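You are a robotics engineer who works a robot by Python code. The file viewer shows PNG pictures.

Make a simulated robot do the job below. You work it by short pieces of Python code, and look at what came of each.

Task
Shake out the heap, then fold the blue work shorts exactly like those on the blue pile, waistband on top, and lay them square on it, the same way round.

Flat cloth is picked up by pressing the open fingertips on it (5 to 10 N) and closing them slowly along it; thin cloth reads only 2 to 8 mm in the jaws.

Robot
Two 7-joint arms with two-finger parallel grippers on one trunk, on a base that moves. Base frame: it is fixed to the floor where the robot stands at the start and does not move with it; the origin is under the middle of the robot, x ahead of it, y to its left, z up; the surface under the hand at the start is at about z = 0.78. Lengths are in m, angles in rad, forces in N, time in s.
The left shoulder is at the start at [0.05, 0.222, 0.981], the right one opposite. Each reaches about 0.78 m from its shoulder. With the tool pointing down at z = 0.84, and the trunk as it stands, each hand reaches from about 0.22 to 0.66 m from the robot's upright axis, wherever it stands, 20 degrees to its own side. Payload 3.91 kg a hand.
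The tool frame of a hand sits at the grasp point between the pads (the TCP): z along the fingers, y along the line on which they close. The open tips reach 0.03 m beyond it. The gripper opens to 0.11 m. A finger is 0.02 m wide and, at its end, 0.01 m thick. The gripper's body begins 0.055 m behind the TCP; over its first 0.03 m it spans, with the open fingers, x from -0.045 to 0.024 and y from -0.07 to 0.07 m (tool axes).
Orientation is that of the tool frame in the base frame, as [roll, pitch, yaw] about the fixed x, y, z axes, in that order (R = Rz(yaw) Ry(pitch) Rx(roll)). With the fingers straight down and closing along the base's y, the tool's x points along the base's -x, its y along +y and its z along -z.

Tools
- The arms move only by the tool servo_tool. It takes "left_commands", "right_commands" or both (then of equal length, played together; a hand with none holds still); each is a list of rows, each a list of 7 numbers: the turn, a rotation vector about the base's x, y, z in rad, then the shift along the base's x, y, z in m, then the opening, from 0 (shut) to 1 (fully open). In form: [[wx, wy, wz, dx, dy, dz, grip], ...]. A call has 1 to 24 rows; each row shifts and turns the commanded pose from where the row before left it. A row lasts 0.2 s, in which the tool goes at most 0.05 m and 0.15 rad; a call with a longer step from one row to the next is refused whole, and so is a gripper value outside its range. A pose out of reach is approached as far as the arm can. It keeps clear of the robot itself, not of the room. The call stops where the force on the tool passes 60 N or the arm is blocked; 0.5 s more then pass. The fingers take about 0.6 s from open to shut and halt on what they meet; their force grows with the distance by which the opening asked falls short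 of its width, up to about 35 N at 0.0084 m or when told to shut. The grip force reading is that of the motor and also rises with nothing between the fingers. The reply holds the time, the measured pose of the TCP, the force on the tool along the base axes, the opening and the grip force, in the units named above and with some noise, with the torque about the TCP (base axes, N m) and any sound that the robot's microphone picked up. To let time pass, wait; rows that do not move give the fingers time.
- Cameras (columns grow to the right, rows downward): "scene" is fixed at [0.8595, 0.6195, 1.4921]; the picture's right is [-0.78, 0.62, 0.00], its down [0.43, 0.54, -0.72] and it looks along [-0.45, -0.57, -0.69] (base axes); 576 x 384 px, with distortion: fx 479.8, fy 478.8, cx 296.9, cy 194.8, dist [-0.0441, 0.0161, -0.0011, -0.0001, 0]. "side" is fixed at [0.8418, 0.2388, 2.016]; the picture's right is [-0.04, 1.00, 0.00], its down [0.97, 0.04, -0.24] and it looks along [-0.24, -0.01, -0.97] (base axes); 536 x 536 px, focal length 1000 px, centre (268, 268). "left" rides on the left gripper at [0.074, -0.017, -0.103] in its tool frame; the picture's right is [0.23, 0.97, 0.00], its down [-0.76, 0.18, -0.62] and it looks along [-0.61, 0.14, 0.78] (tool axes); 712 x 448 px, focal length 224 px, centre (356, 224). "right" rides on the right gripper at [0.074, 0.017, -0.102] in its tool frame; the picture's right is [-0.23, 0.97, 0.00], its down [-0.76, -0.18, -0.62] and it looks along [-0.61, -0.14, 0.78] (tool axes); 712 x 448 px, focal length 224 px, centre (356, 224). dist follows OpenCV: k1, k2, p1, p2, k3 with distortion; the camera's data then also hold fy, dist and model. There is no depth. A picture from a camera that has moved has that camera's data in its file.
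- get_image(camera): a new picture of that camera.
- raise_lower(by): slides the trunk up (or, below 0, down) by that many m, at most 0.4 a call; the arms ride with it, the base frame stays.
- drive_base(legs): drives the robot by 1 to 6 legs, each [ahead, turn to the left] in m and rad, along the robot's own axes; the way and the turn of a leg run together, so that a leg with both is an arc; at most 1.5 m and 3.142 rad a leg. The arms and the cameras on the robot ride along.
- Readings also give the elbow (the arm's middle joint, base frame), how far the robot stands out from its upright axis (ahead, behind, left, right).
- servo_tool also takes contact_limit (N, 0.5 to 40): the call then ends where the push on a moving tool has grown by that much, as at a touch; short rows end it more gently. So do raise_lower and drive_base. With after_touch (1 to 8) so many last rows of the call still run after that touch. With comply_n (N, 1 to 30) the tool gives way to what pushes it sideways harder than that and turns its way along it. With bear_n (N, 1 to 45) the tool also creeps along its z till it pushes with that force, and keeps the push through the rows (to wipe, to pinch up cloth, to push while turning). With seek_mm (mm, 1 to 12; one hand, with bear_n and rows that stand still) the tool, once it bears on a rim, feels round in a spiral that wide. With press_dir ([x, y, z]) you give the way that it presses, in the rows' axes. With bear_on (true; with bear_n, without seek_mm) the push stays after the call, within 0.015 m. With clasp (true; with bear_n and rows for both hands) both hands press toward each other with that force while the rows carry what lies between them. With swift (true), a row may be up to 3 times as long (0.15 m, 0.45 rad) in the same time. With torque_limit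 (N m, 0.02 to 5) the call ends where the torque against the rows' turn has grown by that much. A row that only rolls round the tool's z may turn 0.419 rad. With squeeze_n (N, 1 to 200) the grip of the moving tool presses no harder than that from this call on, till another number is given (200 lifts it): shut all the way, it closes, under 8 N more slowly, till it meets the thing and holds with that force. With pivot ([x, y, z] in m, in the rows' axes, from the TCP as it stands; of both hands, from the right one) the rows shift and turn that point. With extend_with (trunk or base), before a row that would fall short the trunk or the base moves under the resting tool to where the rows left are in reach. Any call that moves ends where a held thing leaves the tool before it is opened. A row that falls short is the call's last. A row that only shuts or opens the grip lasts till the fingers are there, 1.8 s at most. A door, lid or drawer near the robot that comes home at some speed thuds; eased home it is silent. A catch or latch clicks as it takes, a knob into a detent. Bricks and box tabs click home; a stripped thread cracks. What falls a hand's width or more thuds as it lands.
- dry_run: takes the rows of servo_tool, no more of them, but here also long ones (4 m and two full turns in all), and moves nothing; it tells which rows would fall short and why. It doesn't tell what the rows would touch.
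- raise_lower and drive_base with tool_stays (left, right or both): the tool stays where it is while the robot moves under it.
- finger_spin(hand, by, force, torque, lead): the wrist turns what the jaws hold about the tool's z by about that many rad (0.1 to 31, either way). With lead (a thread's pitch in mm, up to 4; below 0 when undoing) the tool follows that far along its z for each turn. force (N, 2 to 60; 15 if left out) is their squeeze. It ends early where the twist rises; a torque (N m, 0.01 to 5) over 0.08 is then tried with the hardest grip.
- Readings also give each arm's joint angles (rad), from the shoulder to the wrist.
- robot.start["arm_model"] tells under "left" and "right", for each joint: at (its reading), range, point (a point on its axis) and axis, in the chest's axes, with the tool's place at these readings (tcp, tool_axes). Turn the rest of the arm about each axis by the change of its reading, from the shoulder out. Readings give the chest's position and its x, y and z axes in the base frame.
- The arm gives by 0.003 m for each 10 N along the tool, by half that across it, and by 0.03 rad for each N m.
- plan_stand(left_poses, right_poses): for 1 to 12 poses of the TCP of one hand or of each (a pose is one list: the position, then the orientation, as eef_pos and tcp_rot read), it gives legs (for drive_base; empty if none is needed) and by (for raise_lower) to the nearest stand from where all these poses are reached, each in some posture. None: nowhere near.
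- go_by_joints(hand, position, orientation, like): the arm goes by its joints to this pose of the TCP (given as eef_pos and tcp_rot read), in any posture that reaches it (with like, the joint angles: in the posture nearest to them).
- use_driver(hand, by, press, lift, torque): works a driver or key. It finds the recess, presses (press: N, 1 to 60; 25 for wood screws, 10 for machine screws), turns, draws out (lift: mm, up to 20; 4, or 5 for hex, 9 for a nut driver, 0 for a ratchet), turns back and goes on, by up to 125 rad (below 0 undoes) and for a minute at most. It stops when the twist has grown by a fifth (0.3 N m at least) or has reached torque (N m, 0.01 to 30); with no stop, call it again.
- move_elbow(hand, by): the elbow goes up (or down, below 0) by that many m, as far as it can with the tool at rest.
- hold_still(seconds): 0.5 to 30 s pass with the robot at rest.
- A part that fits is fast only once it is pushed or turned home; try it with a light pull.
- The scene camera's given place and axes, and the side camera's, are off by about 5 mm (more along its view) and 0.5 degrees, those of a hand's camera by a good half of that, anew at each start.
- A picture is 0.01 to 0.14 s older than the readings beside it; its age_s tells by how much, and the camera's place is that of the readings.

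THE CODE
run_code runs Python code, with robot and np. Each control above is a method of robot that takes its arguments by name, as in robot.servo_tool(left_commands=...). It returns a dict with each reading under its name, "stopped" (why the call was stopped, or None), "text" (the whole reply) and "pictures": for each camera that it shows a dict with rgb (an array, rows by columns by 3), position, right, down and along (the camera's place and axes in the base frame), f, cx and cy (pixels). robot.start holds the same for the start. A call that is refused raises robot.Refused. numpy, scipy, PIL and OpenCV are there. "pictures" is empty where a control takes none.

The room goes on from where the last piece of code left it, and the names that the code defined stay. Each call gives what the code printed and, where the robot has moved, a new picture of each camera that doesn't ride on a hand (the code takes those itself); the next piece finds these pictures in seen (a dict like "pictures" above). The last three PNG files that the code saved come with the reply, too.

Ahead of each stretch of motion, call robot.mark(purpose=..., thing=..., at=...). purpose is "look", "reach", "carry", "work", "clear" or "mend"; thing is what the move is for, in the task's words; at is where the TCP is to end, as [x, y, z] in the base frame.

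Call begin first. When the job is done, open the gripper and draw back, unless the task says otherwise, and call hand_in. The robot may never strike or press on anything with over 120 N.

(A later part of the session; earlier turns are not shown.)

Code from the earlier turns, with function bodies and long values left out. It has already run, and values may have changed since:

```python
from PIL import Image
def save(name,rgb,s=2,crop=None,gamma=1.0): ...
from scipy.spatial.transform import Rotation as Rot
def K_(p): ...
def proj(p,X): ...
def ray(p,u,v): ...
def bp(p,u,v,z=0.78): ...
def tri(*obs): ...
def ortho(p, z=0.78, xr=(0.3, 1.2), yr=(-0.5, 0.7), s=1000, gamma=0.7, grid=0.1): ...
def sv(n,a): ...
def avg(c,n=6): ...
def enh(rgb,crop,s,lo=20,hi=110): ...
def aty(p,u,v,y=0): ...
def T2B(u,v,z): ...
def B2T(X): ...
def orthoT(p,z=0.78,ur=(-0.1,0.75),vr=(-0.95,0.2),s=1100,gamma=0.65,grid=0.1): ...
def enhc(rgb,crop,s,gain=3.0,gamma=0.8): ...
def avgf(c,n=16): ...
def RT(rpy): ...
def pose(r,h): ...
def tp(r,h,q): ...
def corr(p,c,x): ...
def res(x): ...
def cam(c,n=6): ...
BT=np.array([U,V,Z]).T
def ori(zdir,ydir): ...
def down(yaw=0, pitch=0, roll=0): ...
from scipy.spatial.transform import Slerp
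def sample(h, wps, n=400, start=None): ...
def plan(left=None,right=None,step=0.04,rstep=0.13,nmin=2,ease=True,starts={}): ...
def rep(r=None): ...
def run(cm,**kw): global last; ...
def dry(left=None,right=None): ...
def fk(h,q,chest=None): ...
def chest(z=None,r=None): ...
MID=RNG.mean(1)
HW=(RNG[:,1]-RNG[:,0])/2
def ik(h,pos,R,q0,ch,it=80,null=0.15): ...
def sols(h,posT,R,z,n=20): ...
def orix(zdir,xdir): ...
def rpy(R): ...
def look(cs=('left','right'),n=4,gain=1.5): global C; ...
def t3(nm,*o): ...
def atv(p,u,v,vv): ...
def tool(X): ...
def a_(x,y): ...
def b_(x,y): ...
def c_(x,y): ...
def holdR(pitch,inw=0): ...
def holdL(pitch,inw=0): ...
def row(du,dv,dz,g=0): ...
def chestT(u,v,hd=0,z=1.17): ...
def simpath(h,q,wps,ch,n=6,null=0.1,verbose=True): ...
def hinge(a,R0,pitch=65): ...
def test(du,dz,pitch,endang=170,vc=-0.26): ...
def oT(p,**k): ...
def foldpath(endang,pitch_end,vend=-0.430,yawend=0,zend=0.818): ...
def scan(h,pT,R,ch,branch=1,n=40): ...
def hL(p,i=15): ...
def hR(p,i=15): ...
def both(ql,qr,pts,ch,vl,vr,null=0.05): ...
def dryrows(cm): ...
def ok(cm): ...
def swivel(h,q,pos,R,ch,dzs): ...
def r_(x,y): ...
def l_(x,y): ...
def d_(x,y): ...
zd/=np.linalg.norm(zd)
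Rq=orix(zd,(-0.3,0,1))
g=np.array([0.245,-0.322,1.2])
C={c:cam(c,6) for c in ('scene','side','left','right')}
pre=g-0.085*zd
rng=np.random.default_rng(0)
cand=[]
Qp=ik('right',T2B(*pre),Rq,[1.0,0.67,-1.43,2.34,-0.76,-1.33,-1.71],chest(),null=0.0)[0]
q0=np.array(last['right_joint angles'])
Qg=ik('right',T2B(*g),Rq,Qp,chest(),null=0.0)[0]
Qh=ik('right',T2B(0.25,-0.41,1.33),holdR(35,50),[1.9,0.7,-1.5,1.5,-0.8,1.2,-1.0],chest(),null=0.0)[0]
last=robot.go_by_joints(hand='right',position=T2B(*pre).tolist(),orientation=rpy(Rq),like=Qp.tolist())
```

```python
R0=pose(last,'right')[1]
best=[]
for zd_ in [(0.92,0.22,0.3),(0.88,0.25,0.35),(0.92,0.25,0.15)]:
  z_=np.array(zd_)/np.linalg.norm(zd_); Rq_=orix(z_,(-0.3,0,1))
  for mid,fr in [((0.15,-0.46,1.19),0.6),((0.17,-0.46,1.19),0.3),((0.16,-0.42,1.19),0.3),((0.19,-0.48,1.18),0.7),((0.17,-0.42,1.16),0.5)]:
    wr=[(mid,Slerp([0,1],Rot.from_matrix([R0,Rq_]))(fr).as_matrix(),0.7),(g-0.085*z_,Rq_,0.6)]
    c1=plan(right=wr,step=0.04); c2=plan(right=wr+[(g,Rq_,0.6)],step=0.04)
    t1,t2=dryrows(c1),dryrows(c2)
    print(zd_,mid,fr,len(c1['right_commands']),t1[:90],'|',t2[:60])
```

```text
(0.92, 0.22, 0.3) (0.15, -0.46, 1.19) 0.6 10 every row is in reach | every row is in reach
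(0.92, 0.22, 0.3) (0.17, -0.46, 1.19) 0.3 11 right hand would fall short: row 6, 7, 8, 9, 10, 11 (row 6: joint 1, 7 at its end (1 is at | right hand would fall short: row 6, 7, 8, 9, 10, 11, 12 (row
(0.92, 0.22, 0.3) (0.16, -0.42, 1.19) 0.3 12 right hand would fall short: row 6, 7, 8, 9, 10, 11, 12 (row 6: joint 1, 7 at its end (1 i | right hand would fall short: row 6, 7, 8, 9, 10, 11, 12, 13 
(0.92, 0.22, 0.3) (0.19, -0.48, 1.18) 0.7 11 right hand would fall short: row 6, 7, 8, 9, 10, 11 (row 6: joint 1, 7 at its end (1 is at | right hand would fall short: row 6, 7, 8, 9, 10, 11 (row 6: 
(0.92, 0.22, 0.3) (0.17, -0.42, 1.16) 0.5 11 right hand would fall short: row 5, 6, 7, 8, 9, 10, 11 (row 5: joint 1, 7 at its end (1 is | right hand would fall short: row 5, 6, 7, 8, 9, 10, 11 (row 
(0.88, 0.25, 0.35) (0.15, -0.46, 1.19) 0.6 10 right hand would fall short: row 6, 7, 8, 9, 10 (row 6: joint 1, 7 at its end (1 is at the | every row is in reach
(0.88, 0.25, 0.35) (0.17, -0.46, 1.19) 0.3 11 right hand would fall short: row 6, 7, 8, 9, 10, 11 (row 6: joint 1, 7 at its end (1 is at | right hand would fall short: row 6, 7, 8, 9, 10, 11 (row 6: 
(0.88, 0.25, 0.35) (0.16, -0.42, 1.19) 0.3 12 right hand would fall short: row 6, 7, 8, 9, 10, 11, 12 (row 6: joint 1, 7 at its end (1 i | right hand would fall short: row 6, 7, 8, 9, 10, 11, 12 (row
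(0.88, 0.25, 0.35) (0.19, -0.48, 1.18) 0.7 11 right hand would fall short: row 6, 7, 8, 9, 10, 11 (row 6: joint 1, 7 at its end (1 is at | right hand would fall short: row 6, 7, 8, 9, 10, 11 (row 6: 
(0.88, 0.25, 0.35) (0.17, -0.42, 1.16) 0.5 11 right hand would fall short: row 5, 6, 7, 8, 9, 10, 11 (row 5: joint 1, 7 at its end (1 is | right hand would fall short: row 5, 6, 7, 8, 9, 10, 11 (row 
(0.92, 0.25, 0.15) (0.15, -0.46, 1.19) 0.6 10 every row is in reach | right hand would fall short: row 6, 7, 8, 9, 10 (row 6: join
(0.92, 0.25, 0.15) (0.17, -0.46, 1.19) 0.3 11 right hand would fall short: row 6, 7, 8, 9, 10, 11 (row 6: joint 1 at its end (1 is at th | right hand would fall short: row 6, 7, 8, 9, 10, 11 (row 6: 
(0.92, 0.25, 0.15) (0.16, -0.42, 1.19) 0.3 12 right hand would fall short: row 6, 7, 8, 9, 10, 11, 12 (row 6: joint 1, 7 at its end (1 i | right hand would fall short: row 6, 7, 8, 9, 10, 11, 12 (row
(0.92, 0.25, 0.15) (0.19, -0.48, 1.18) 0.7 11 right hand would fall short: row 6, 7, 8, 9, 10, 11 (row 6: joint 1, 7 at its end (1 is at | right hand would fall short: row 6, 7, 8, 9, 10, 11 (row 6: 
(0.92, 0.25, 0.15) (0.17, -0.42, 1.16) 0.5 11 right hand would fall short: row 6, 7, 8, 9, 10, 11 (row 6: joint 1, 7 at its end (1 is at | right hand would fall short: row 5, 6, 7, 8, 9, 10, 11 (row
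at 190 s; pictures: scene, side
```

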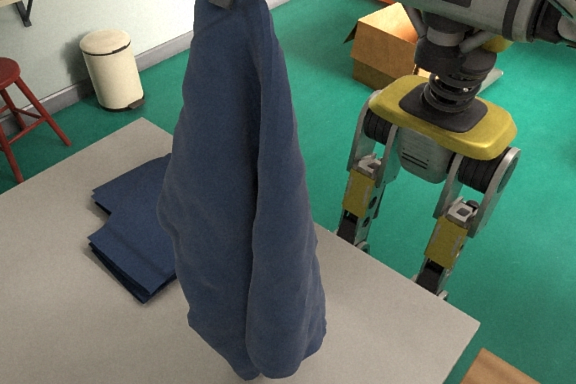

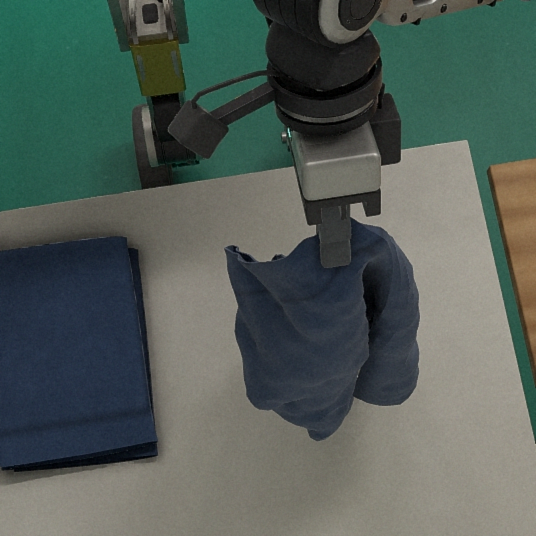

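```python
q0=np.array(last['right_joint angles']); p0=pose(last,'right')[0]
def pathstat(h,q0,q1):
    ps=np.array([fk(h,q0+(q1-q0)*s,chest())[0] for s in np.linspace(0,1,21)])
    a,b=ps[0],ps[-1]; t=np.clip((ps-a)@(b-a)/((b-a)@(b-a)),0,1)
    return round(float(np.linalg.norm(ps-a-t[:,None]*(b-a),axis=1).max()),3),round(float(min(a[2],b[2])-ps[:,2].min()),3),np.array([B2T(p) for p in ps[::4]])
for like in ([1.44,0.65,-1.87,2.34,-0.66,-1.56,-1.44],[1.75,0.5,-2.2,2.34,-0.5,-1.7,-1.3],[0.5,0.5,-0.93,2.34,-0.8,-1.0,-2.07],[0.2,0.2,-0.6,2.34,-0.7,-0.8,-2.4]):
    for pr in (pre,pre+np.array([-0.01,-0.03,-0.05])):
        Q=ik('right',T2B(*pr),Rq,like,chest(),null=0.0)[0]; st_=pathstat('right',q0,Q); print(Q.round(2),st_[:2])
```

```text
[ 1.44  0.65 -1.87  2.34 -0.66 -1.56 -1.44] (0.242, 0.128)
[ 1.34  0.74 -1.99  2.33 -0.86 -1.55 -1.34] (0.271, 0.126)
[ 1.73  0.53 -2.15  2.34 -0.53 -1.72 -1.21] (0.244, 0.132)
[ 1.64  0.59 -2.31  2.33 -0.73 -1.75 -1.13] (0.277, 0.135)
[ 0.5   0.5  -0.94  2.34 -0.8  -1.   -2.07] (0.247, 0.151)
[ 0.31  0.63 -0.91  2.33 -1.01 -0.88 -1.84] (0.255, 0.136)
[ 0.21  0.24 -0.66  2.34 -0.7  -0.73 -2.43] (0.254, 0.166)
[-0.01  0.31 -0.55  2.33 -0.86 -0.51 -2.25] (0.249, 0.143)
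at 190 s; pictures: none, as the robot has not moved
```

```python
for fr,pr in [(0.35,(0.16,-0.47,1.2)),(0.5,(0.16,-0.47,1.19)),(0.6,(0.17,-0.48,1.17)),(0.7,(0.2,-0.5,1.16))]:
    Rm=Slerp([0,1],Rot.from_matrix([R0,Rq]))(fr).as_matrix()
    for like in ([1.3,1.0,-1.4,2.1,-0.6,-0.2,-1.3],[0.9,1.0,-1.0,2.1,-0.6,-0.2,-1.5]):
        Q=ik('right',T2B(*pr),Rm,like,chest(),null=0.0); st_=pathstat('right',q0,Q[0]); print(fr,Q[0].round(2),round(Q[1],3),st_[:2],st_[2][:,:2].round(2).tolist())
```

```text
0.35 [ 0.44  1.39 -0.46  2.19 -0.22  0.25 -1.55] 0.0 (0.072, 0.011) [[0.22, -0.57], [0.21, -0.6], [0.19, -0.6], [0.19, -0.58], [0.18, -0.54], [0.16, -0.47]]
0.35 [ 0.43  1.38 -0.44  2.19 -0.25  0.25 -1.52] 0.0 (0.073, 0.012) [[0.22, -0.57], [0.21, -0.6], [0.19, -0.6], [0.19, -0.58], [0.18, -0.54], [0.16, -0.47]]
0.5 [ 0.48  1.44 -0.62  2.29 -1.7  -0.14 -0.14] 0.0 (0.163, 0.076) [[0.22, -0.57], [0.21, -0.61], [0.2, -0.64], [0.2, -0.62], [0.2, -0.56], [0.16, -0.47]]
0.5 [ 0.16  1.29 -0.23  2.29 -0.76  0.03 -1.14] 0.0 (0.102, 0.042) [[0.22, -0.57], [0.21, -0.6], [0.2, -0.6], [0.19, -0.58], [0.18, -0.53], [0.16, -0.47]]
0.6 [ 0.68  1.44 -0.94  2.29 -1.33 -0.32 -0.57] 0.0 (0.163, 0.067) [[0.22, -0.57], [0.22, -0.62], [0.21, -0.65], [0.21, -0.63], [0.2, -0.57], [0.17, -0.48]]
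0.6 [ 0.11  1.25 -0.27  2.29 -0.98 -0.1  -1.03] 0.0 (0.123, 0.054) [[0.22, -0.57], [0.21, -0.6], [0.2, -0.61], [0.2, -0.59], [0.19, -0.55], [0.17, -0.48]]
0.7 [ 0.63  1.36 -0.9   2.19 -1.25 -0.37 -0.71] 0.0 (0.165, 0.063) [[0.22, -0.57], [0.22, -0.63], [0.22, -0.66], [0.22, -0.65], [0.22, -0.59], [0.2, -0.5]]
0.7 [ 0.17  1.16 -0.34  2.19 -0.96 -0.15 -1.14] 0.0 (0.13, 0.051) [[0.22, -0.57], [0.22, -0.62], [0.21, -0.64], [0.21, -0.62], [0.21, -0.57], [0.2, -0.5]]
at 190 s; pictures: none, as the robot has not moved
```

```python
Rm=Slerp([0,1],Rot.from_matrix([R0,Rq]))(0.35).as_matrix()
robot.mark(purpose='reach',thing='both ends of the waistband together',at=T2B(*g).tolist())
last=robot.go_by_joints(hand='right',position=T2B(0.16,-0.47,1.2).tolist(),orientation=rpy(Rm),like=[0.44,1.39,-0.46,2.19,-0.22,0.25,-1.55]); rep()
wr=[(pre,Rq,0.6)]
cm=plan(right=wr,step=0.035)
if ok(cm) and ok(plan(right=wr+[(g,Rq,0.6)],step=0.035)):
    run(cm); rep()
C={c:cam(c,6) for c in ('scene','side','left','right')}
sv('a.png',enhc(C['right']['rgb'],(220,0,500,280),4.5,2.4,0.8))
sv('c.png',enhc(C['left']['rgb'],(330,20,620,220),5,2.4,0.8))
```

```text
t 192.4 stopped None chest z 1.2162
left T [ 0.249 -0.262  1.349] z [ 0.498 -0.    -0.867] y [-0.867  0.008 -0.498] F [0.5, 0.3, -3.9] w 0.0051 gf 34.5 q [2.033, 0.089, -1.192, 1.08, -1.812, 1.873, -0.625] elb [ 0.041 -0.048  1.356]
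right T [ 0.161 -0.47   1.2  ] z [0.592 0.804 0.059] y [ 0.801 -0.595  0.067] F [-1.3, -1.5, -1.7] w 0.0981 gf 0.1 q [0.457, 1.391, -0.48, 2.194, -0.215, 0.25, -1.548] elb [-0.187 -0.79   1.168]
every row is in reach
every row is in reach
["right joints allow a turn about the tool's z of: [2.094, -2.269]"]
t 194.3 stopped None chest z 1.2165
left T [ 0.248 -0.262  1.349] z [ 0.498 -0.    -0.867] y [-0.867  0.008 -0.498] F [0.8, 0.1, -4.4] w 0.0051 gf 35.5 q [2.033, 0.089, -1.192, 1.08, -1.812, 1.873, -0.623] elb [ 0.041 -0.048  1.356]
right T [ 0.166 -0.341  1.175] z [0.925 0.221 0.309] y [ 0.211 -0.975  0.065] F [-1.5, -1.1, -1.2] w 0.066 gf 0.1 q [0.525, 0.52, -0.969, 2.342, -0.812, -1.019, -2.033] elb [-0.085 -0.633  0.992]
at 194 s; pictures: scene, side, a.png, c.png
```

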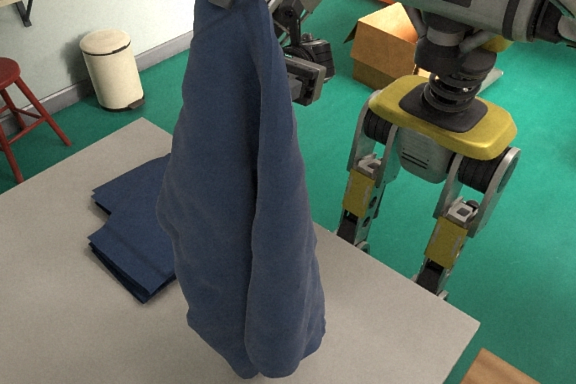

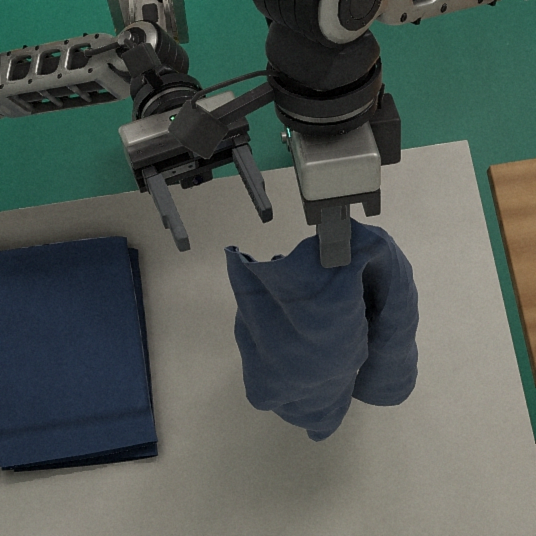

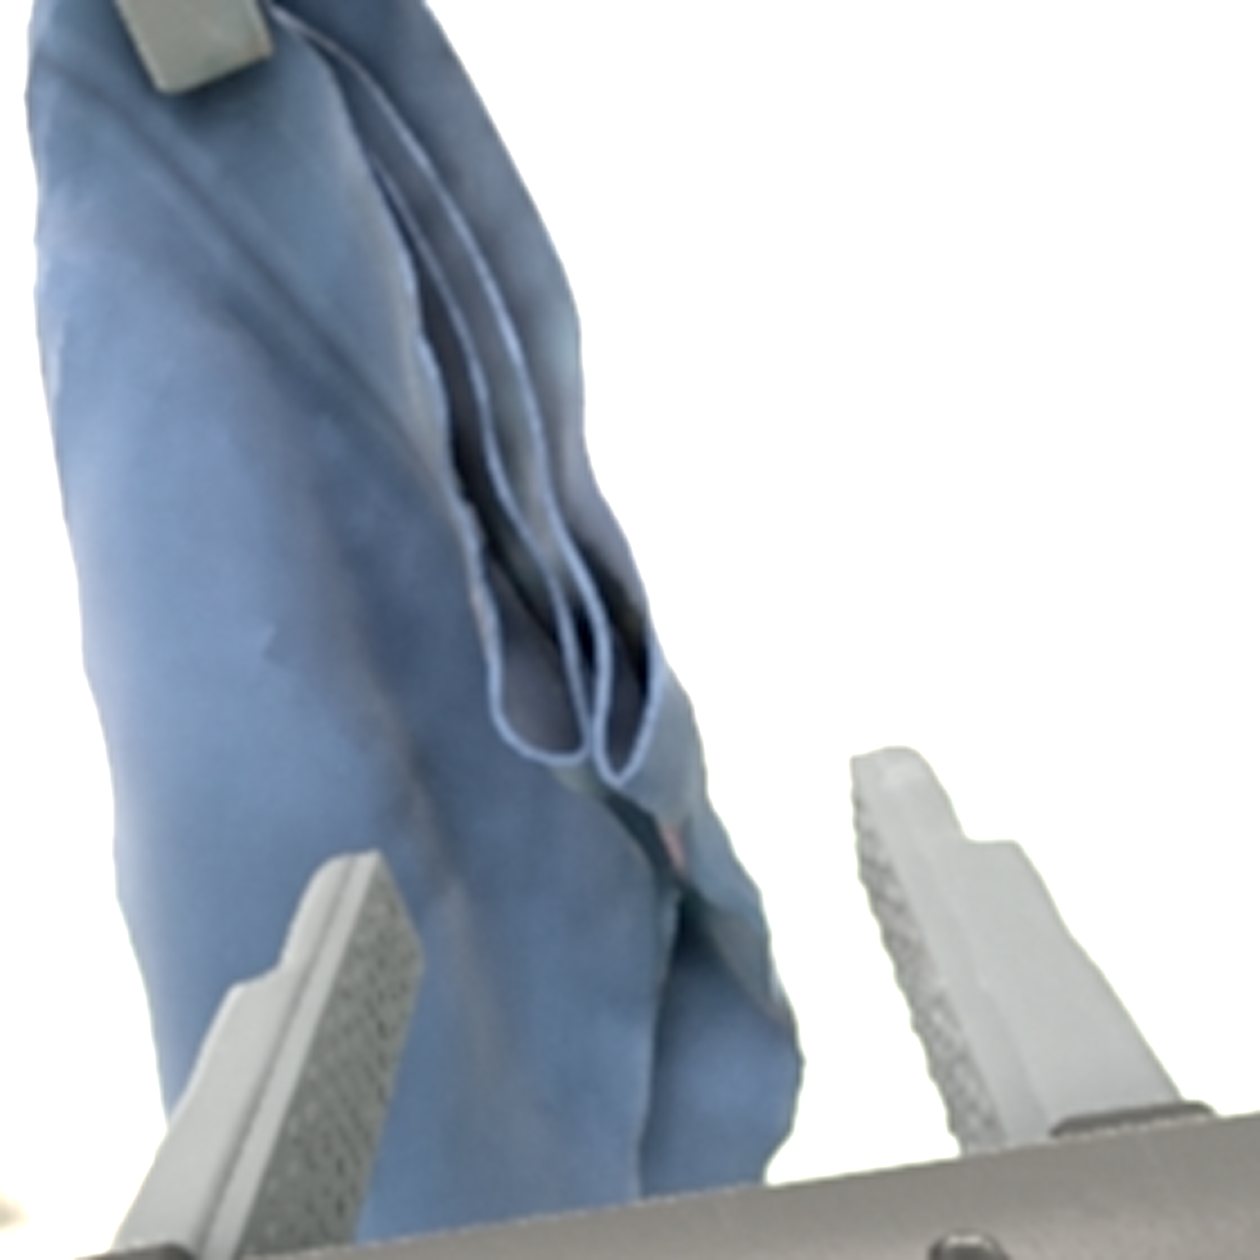

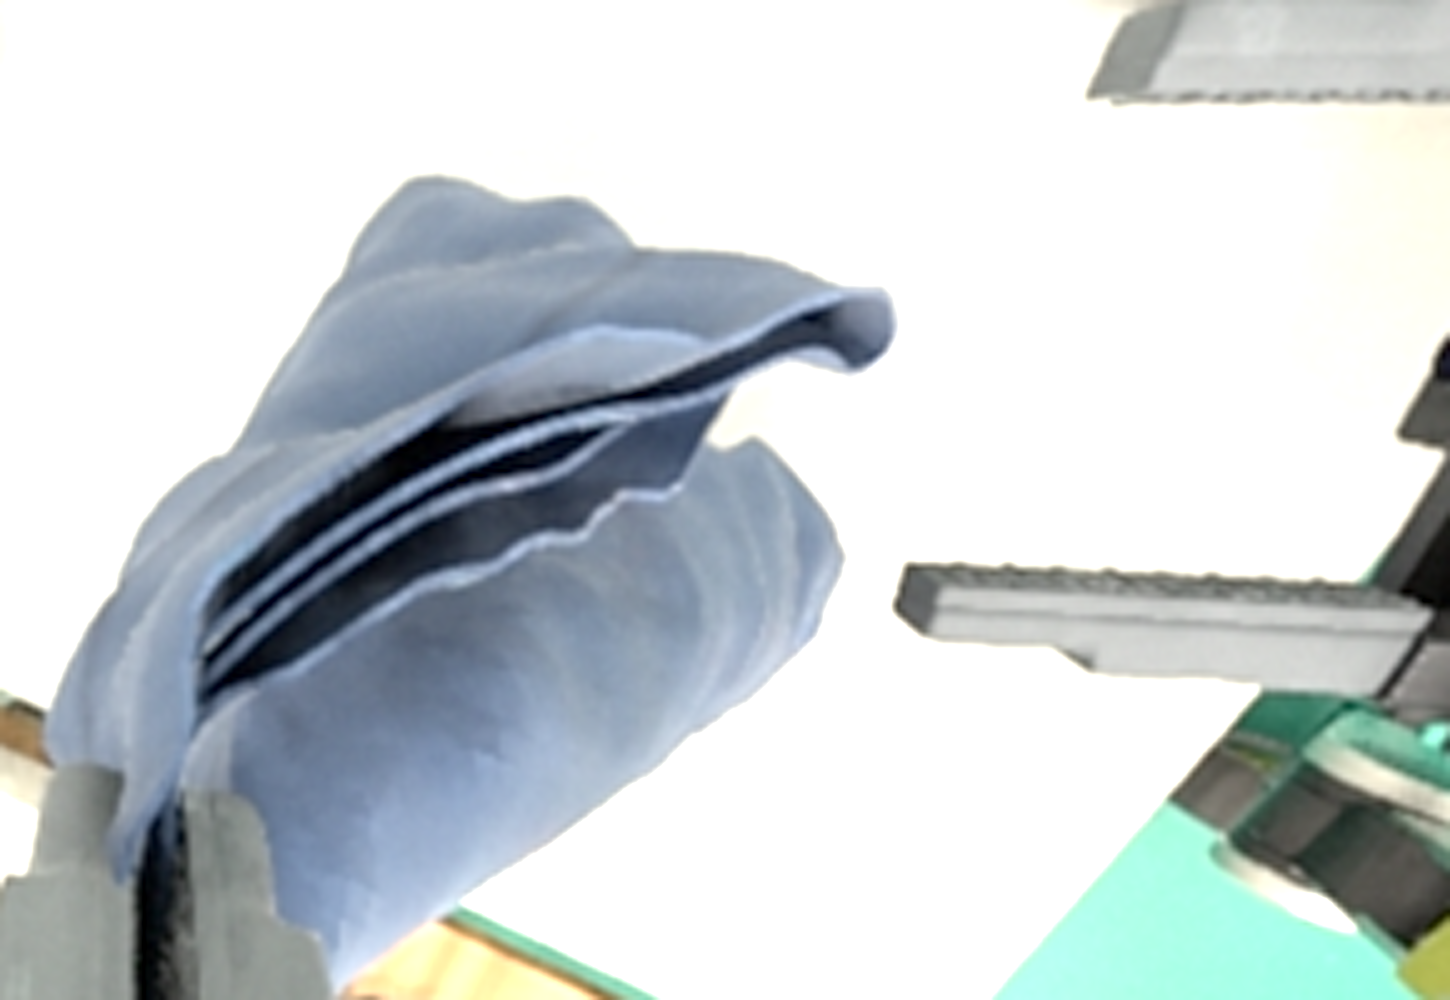

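```python
Ll,Rl,Ds=C['left'],C['right'],C['side']
def r_(x,y): return (Rl,220+x/4.5,y/4.5)
def l_(x,y): return (Ll,330+x/5,20+y/5)
p,R=pose(last,'right')
def tool(X): return R.T@(T2B(*X)-p)
for nm,o in [('A corner',(r_(560,765),l_(722,410))),('A near',(r_(500,725),l_(680,487))),('B corner',(r_(620,783),l_(880,345))),('B outer',(r_(655,660),l_(835,292))),('B seam',(r_(655,815),(Ds,236.9,293.6)))]:
    print('   ',tool(t3(nm,*o)))
```

```text
A corner [ 0.23  -0.316  1.196] [0.0018, 0.0018]
    [-0.    -0.01   0.072]
A near [ 0.23  -0.304  1.204] [0.0009, 0.0009]
    [ 0.007 -0.021  0.077]
B corner [ 0.212 -0.331  1.194] [0.001, 0.001]
    [0.003 0.001 0.051]
B outer [ 0.222 -0.336  1.212] [0.0005, 0.0005]
    [0.017 0.01  0.065]
B seam [ 0.248 -0.33   1.182] [0.0044, 0.0044]
    [-0.019  0.007  0.081]
at 194 s; pictures: none, as the robot has not moved
```

```python
def slant(hd,el=17):
    z_=np.array([np.cos(np.radians(el))*np.cos(np.radians(hd)),np.cos(np.radians(el))*np.sin(np.radians(hd)),np.sin(np.radians(el))])
    return z_,orix(z_,(0,0,1))
cen=np.array([0.222,-0.322,1.198])
for hd in(-20,-30,-40,-48):
    z_,R_=slant(hd)
    q=simpath('right',last['right_joint angles'],[(cen+0.012*z_,R_)],chest(),null=0.02)
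    wr=[(cen-0.045*slant((hd+13)/2)[0],slant((hd+13)/2)[1],0.6),(cen+0.012*z_,R_,0.6)]
    ok(plan(right=wr,step=0.025))
```

```text
right [ 0.233 -0.326  1.202] [ 0.71  0.04 -0.97  1.88 -1.11 -1.45 -2.15] err 0.000 0.00 elb [-0.024 -0.496  0.998]
every row is in reach
right [ 0.232 -0.328  1.202] [ 0.72 -0.05 -0.95  1.76 -1.25 -1.55 -2.17] err 0.000 0.00 elb [-0.022 -0.467  1.001]
every row is in reach
right [ 0.231 -0.329  1.202] [ 0.74 -0.14 -0.93  1.62 -1.38 -1.65 -2.18] err 0.000 0.00 elb [-0.02  -0.441  1.009]
every row is in reach
right [ 0.23  -0.331  1.202] [ 0.77 -0.21 -0.91  1.5  -1.47 -1.73 -2.18] err 0.000 0.00 elb [-0.017 -0.423  1.019]
every row is in reach
at 194 s; pictures: scene, side
```

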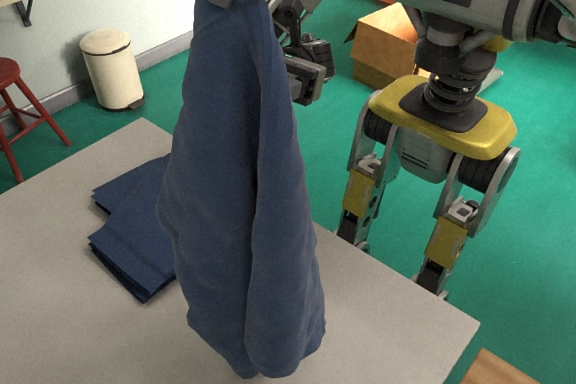

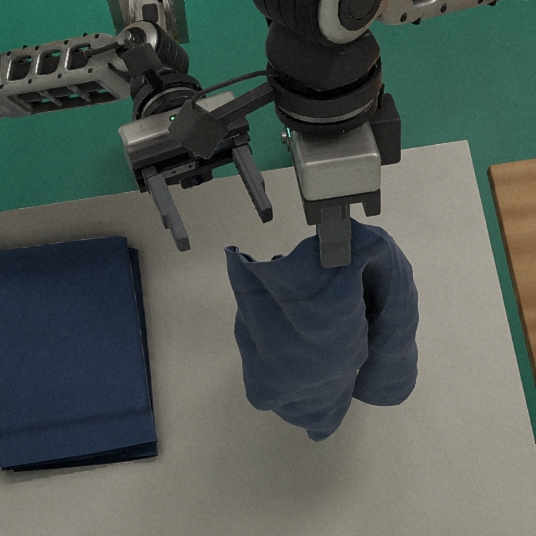

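```python
import inspect
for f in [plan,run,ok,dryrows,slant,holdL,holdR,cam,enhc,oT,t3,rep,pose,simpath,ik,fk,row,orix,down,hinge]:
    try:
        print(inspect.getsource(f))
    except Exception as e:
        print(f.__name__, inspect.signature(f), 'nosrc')
rep()
for c in ['scene','side','left','right']:
    C[c]=cam(c,3)
sv('r',enhc(C['right']['rgb'],None,2,1,1) if False else C['right']['rgb'])
sv('l',C['left']['rgb'])
sv('s',C['scene']['rgb'])
```

```text
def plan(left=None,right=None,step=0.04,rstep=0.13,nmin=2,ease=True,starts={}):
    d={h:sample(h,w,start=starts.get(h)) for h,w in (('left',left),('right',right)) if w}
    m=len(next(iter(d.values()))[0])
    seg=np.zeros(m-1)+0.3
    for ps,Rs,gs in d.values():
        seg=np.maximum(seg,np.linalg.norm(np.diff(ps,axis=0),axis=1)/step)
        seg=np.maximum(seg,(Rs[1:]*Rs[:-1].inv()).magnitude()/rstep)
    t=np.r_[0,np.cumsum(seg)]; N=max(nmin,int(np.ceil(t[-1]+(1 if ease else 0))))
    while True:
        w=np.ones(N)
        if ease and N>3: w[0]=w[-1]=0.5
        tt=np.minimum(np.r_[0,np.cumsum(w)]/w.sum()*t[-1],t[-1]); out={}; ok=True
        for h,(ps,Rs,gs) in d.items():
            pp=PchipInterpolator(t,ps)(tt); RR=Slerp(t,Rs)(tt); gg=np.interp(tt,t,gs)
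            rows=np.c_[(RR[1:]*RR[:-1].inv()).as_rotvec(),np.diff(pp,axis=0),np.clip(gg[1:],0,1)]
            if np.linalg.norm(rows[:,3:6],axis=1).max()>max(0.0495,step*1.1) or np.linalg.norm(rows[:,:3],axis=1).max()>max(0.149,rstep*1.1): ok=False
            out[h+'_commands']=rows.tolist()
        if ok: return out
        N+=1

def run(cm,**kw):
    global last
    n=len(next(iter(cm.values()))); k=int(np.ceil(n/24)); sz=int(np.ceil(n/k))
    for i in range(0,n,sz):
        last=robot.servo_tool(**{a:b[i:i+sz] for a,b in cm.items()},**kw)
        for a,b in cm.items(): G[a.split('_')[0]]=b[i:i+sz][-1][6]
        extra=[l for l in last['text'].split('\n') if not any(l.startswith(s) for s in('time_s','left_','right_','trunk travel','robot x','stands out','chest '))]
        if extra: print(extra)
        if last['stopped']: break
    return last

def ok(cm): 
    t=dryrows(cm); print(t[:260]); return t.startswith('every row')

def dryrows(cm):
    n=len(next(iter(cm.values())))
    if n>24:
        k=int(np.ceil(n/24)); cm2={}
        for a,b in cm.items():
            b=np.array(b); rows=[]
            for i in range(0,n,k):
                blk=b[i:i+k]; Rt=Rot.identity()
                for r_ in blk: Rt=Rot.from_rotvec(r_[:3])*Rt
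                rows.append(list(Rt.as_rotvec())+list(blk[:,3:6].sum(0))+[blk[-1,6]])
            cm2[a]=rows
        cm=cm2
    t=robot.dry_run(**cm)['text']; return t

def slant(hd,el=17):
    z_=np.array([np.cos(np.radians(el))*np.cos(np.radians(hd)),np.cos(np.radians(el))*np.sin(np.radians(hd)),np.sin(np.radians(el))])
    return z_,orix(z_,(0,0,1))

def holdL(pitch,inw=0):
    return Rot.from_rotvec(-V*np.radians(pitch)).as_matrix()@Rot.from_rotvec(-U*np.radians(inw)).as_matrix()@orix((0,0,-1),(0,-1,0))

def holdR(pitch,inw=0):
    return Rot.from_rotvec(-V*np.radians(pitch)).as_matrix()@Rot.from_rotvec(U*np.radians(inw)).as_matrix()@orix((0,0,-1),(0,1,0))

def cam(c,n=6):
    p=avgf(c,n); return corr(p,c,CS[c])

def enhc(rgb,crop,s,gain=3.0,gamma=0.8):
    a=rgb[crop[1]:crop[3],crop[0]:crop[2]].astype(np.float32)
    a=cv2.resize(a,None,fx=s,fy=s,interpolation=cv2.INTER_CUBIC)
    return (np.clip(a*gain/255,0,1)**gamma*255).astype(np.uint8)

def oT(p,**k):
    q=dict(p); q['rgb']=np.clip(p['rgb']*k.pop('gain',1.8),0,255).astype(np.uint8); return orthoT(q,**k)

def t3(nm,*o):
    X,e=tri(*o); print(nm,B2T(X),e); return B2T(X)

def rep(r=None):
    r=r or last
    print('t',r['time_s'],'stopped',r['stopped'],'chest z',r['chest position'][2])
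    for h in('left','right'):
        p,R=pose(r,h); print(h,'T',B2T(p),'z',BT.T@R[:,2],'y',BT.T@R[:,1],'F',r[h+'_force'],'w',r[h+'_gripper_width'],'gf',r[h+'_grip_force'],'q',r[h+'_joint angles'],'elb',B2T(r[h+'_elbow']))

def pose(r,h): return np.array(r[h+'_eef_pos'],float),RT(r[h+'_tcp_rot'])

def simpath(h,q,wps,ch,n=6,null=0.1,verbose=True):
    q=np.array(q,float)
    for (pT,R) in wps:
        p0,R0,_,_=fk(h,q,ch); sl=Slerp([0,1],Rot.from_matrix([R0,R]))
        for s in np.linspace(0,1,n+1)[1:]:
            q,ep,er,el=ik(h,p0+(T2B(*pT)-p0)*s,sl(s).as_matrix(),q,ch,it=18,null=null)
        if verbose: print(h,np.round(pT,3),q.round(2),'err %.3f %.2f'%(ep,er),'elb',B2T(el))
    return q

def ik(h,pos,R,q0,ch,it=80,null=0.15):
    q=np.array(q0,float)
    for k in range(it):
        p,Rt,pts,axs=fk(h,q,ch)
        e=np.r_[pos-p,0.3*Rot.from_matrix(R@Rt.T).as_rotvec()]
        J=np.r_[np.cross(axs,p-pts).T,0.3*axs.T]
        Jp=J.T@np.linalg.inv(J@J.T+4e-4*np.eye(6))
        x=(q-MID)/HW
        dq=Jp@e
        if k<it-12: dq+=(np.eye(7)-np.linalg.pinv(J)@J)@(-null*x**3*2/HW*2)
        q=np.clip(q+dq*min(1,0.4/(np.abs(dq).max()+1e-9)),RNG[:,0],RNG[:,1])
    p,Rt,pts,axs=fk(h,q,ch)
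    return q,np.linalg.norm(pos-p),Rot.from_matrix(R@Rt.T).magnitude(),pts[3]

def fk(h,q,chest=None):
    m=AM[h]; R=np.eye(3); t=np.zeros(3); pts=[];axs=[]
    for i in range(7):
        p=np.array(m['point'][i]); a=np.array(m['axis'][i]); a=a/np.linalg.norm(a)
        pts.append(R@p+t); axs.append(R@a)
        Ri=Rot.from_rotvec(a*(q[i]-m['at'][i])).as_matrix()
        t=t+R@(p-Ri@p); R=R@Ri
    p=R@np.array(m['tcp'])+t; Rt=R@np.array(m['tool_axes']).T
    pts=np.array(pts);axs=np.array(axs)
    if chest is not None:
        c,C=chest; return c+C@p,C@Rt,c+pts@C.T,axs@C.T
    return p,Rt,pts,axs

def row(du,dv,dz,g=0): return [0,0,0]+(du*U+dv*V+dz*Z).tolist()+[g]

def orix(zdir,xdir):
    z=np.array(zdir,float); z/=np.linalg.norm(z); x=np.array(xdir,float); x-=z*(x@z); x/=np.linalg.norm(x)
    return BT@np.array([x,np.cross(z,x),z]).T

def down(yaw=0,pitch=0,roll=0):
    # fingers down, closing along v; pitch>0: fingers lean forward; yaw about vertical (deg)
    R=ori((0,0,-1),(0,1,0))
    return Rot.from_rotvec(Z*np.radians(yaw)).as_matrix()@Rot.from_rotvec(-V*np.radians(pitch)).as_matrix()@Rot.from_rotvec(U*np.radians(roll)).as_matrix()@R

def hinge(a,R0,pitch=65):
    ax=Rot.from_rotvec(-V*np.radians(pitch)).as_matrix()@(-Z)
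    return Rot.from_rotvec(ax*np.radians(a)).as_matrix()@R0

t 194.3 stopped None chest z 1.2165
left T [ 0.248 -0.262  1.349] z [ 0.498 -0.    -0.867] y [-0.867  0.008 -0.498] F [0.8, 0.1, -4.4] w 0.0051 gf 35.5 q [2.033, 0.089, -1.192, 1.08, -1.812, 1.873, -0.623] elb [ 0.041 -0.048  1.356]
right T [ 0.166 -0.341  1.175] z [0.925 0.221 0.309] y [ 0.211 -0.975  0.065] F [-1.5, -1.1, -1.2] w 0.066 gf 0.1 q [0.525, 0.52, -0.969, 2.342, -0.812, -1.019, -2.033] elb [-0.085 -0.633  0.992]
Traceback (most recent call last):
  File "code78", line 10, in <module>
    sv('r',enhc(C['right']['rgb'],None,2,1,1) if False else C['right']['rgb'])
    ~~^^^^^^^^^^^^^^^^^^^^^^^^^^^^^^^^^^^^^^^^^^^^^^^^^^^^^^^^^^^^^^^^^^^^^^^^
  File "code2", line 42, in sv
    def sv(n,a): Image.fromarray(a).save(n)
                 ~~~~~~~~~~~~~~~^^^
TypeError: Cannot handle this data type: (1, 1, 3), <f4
at 194 s; pictures: none, as the robot has not moved
```

```python
def sv(n,a):
    if not n.endswith('.png'): n+='.png'
    Image.fromarray(np.clip(a,0,255).astype(np.uint8)).save(n)
sv('r',enhc(C['right']['rgb'],(0,0,712,448),1.6,2.0,0.8))
sv('l',enhc(C['left']['rgb'],(0,0,712,448),1.6,2.0,0.8))
sv('s',enhc(C['scene']['rgb'],(0,0,576,384),2,1.5,0.8))
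```

```text
at 194 s; pictures: r.png, l.png, s.png
```

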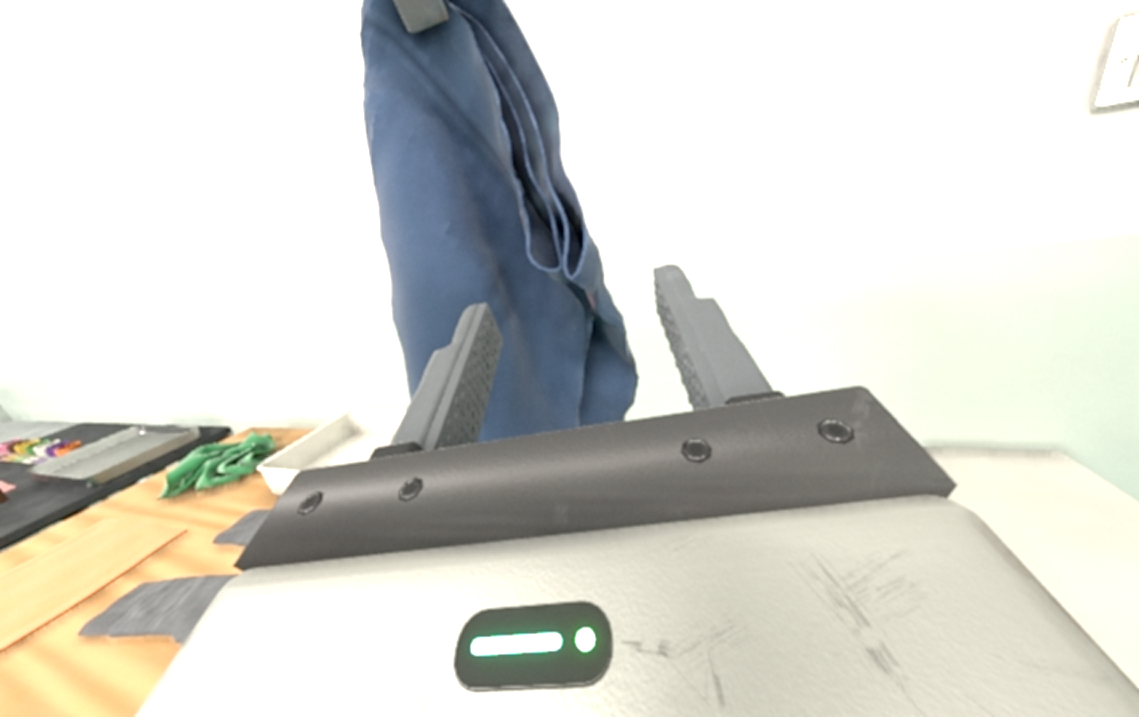

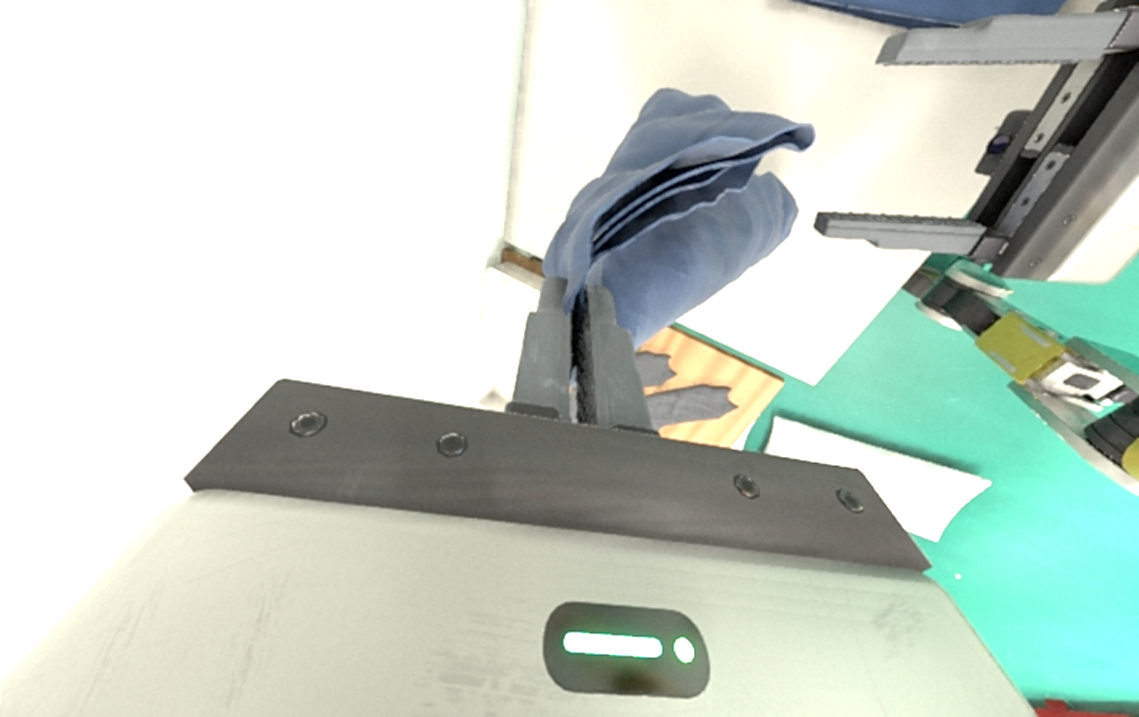

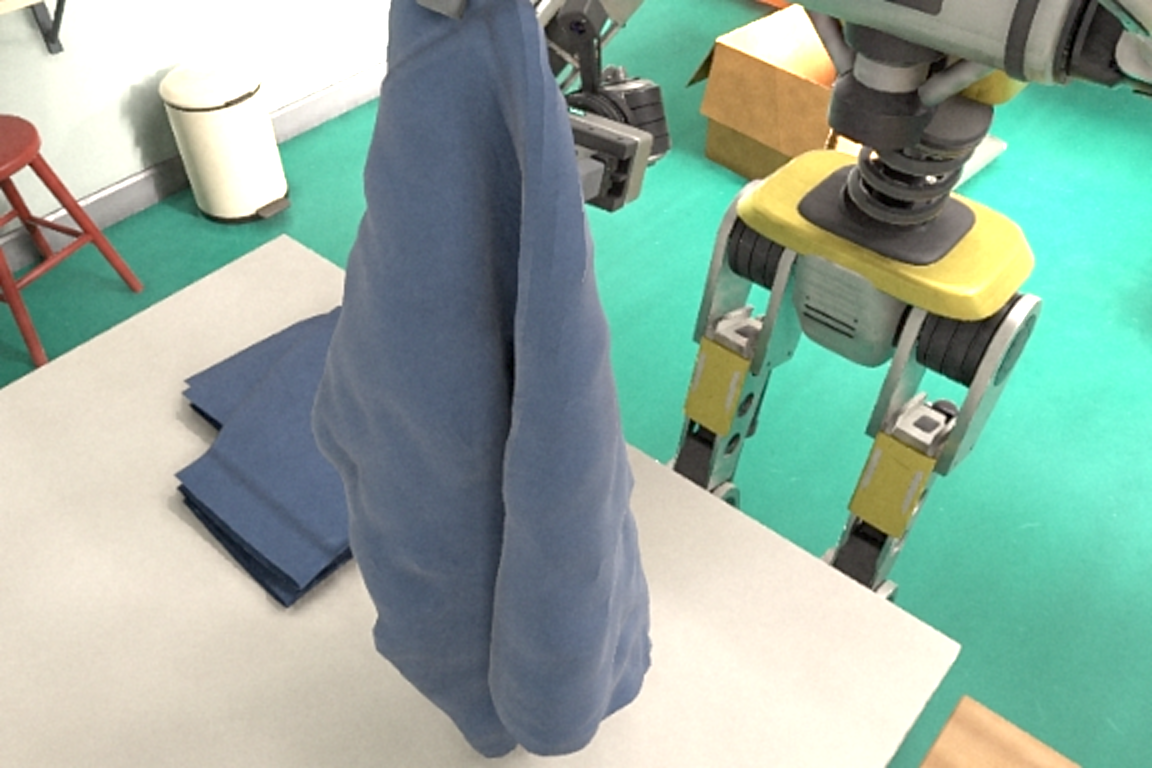

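```python
hd=-36
z_,R_=slant(hd); cen=np.array([0.222,-0.322,1.198])
zm,Rm=slant((hd+13)/2)
cm=plan(right=[(cen-0.045*zm+np.array([0,-0.004,0]),Rm,0.6),(cen+0.002*z_+np.array([0,0.004,0]),R_,0.6)],step=0.02,rstep=0.1)
print(len(cm['right_commands']))
if ok(cm):
    robot.mark(purpose='reach',thing='both ends of the waistband together',at=T2B(*(cen+0.008*z_)).tolist())
    run(cm); rep()
    for c in ['left','right']: C[c]=cam(c,3)
    sv('r',enhc(C['right']['rgb'],(156,0,556,300),3,2.0,0.8))
    sv('l',enhc(C['left']['rgb'],(300,0,700,300),3,2.0,0.8))
```

```text
10
every row is in reach
["right joints allow a turn about the tool's z of: [5.061, -0.873]"]
t 196.8 stopped None chest z 1.2165
left T [ 0.248 -0.262  1.349] z [ 0.498 -0.    -0.867] y [-0.867  0.008 -0.498] F [0.6, 0.5, -4.6] w 0.0051 gf 34.8 q [2.033, 0.089, -1.192, 1.08, -1.812, 1.873, -0.625] elb [ 0.041 -0.048  1.356]
right T [ 0.223 -0.319  1.198] z [ 0.774 -0.563  0.289] y [-0.588 -0.809 -0.001] F [-0.3, 2.5, -1.2] w 0.066 gf 0.0 q [0.705, -0.143, -0.944, 1.672, -1.368, -1.611, -2.187] elb [-0.028 -0.441  1.002]
at 197 s; pictures: scene, side, r.png, l.png
```

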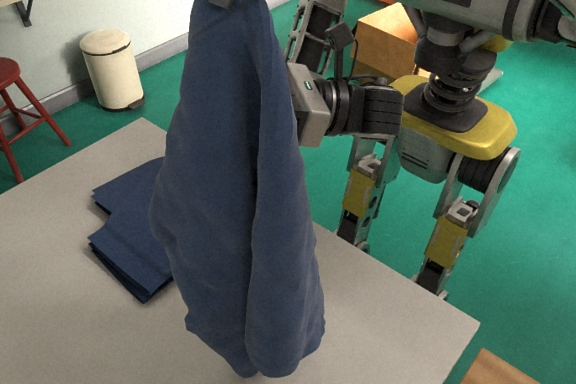

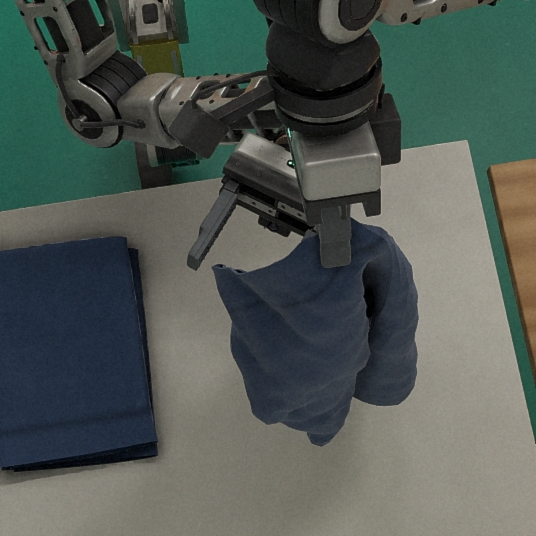

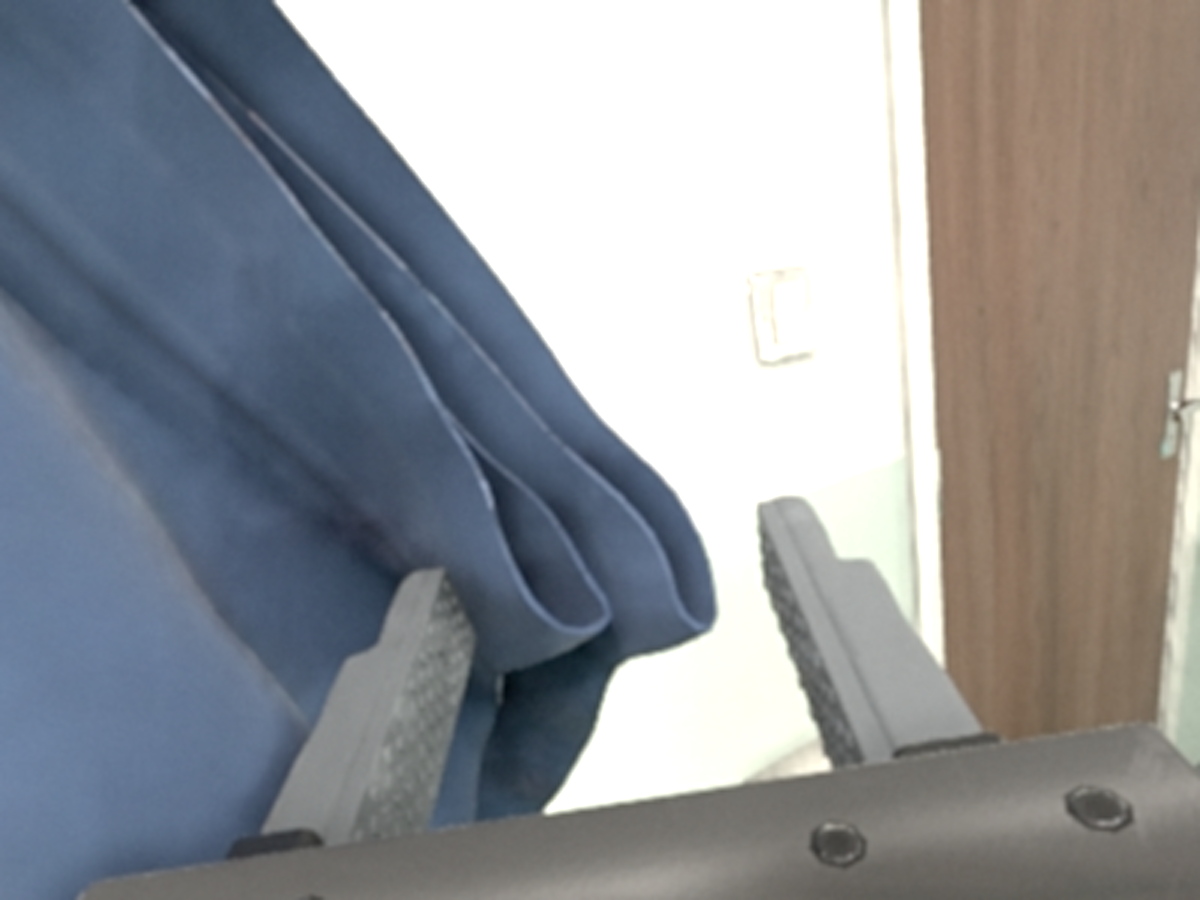

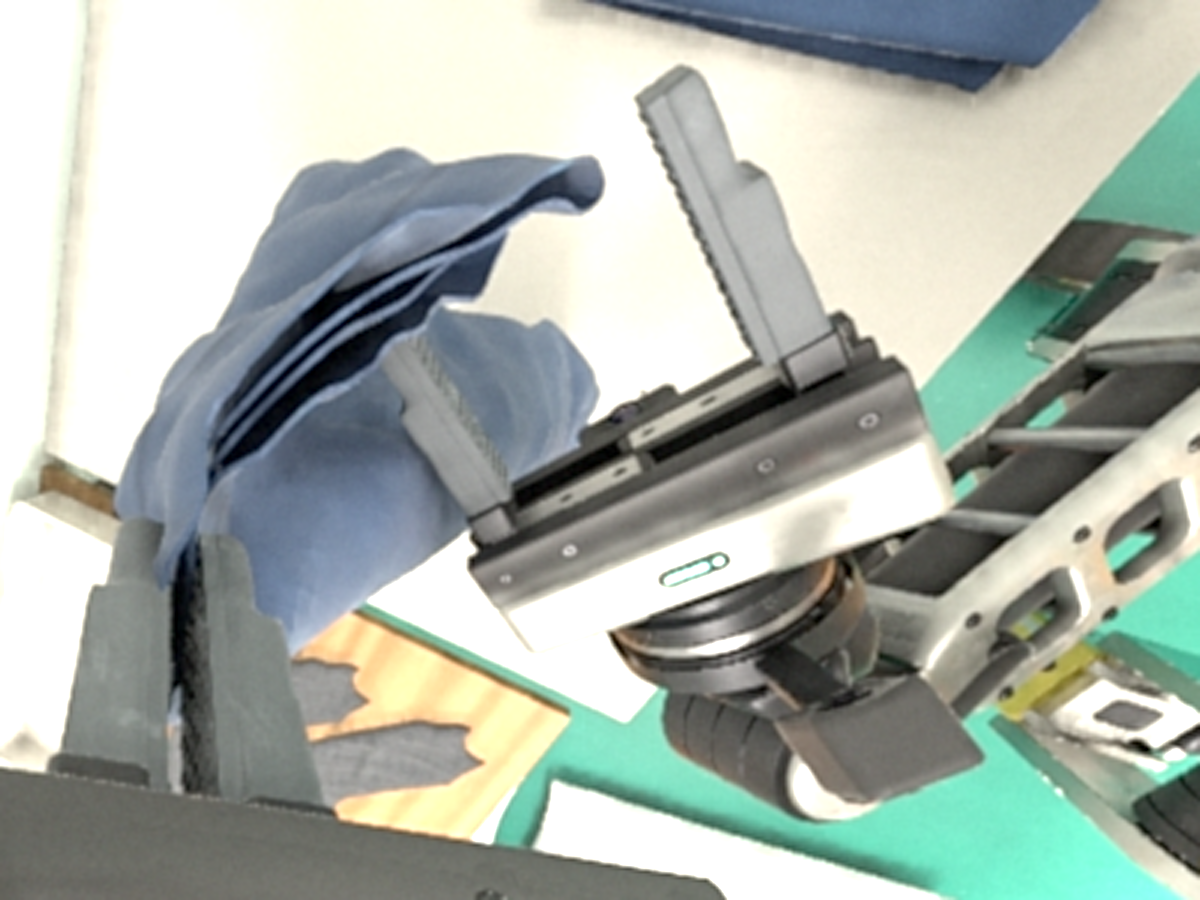

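```python
C['side']=cam('side',3)
L,Rr,S=C['left'],C['right'],C['side']
def r3(x,y): return (Rr,156+x/3,y/3)
def l3(x,y): return (L,300+x/3,y/3)
pR,RR=pose(last,'right')
def tool(XT): return RR.T@(T2B(*XT)-pR)
Bc=t3('B',r3(695,632),l3(590,165)); print(tool(Bc))
Bc=t3('B side',r3(695,632),(S,214,267)); print(tool(Bc))
for nm,a,b in [('A',r3(585,630),l3(480,298)),('A2',r3(605,615),l3(495,250)),('A3',r3(605,615),l3(505,235))]:
    X=t3(nm,a,b); print(tool(X))
sv('side',enhc(S['rgb'],(160,200,360,400),5,2.5,0.8))
sv('l',enhc(C['left']['rgb'],(400,30,540,140),8,1.6,0.9))
```

```text
B [ 0.233 -0.349  1.192] [0.0023, 0.0023]
[-0.013  0.019  0.023]
B side [ 0.228 -0.347  1.194] [0.0032, 0.0032]
[-0.01   0.019  0.018]
A [ 0.24  -0.32   1.201] [0.004, 0.004]
[-0.001 -0.01   0.014]
A2 [ 0.243 -0.329  1.201] [0.0016, 0.0016]
[-0.004 -0.004  0.022]
A3 [ 0.244 -0.332  1.2  ] [0.0003, 0.0003]
[-0.005 -0.002  0.023]
at 197 s; pictures: side.png, l.png
```

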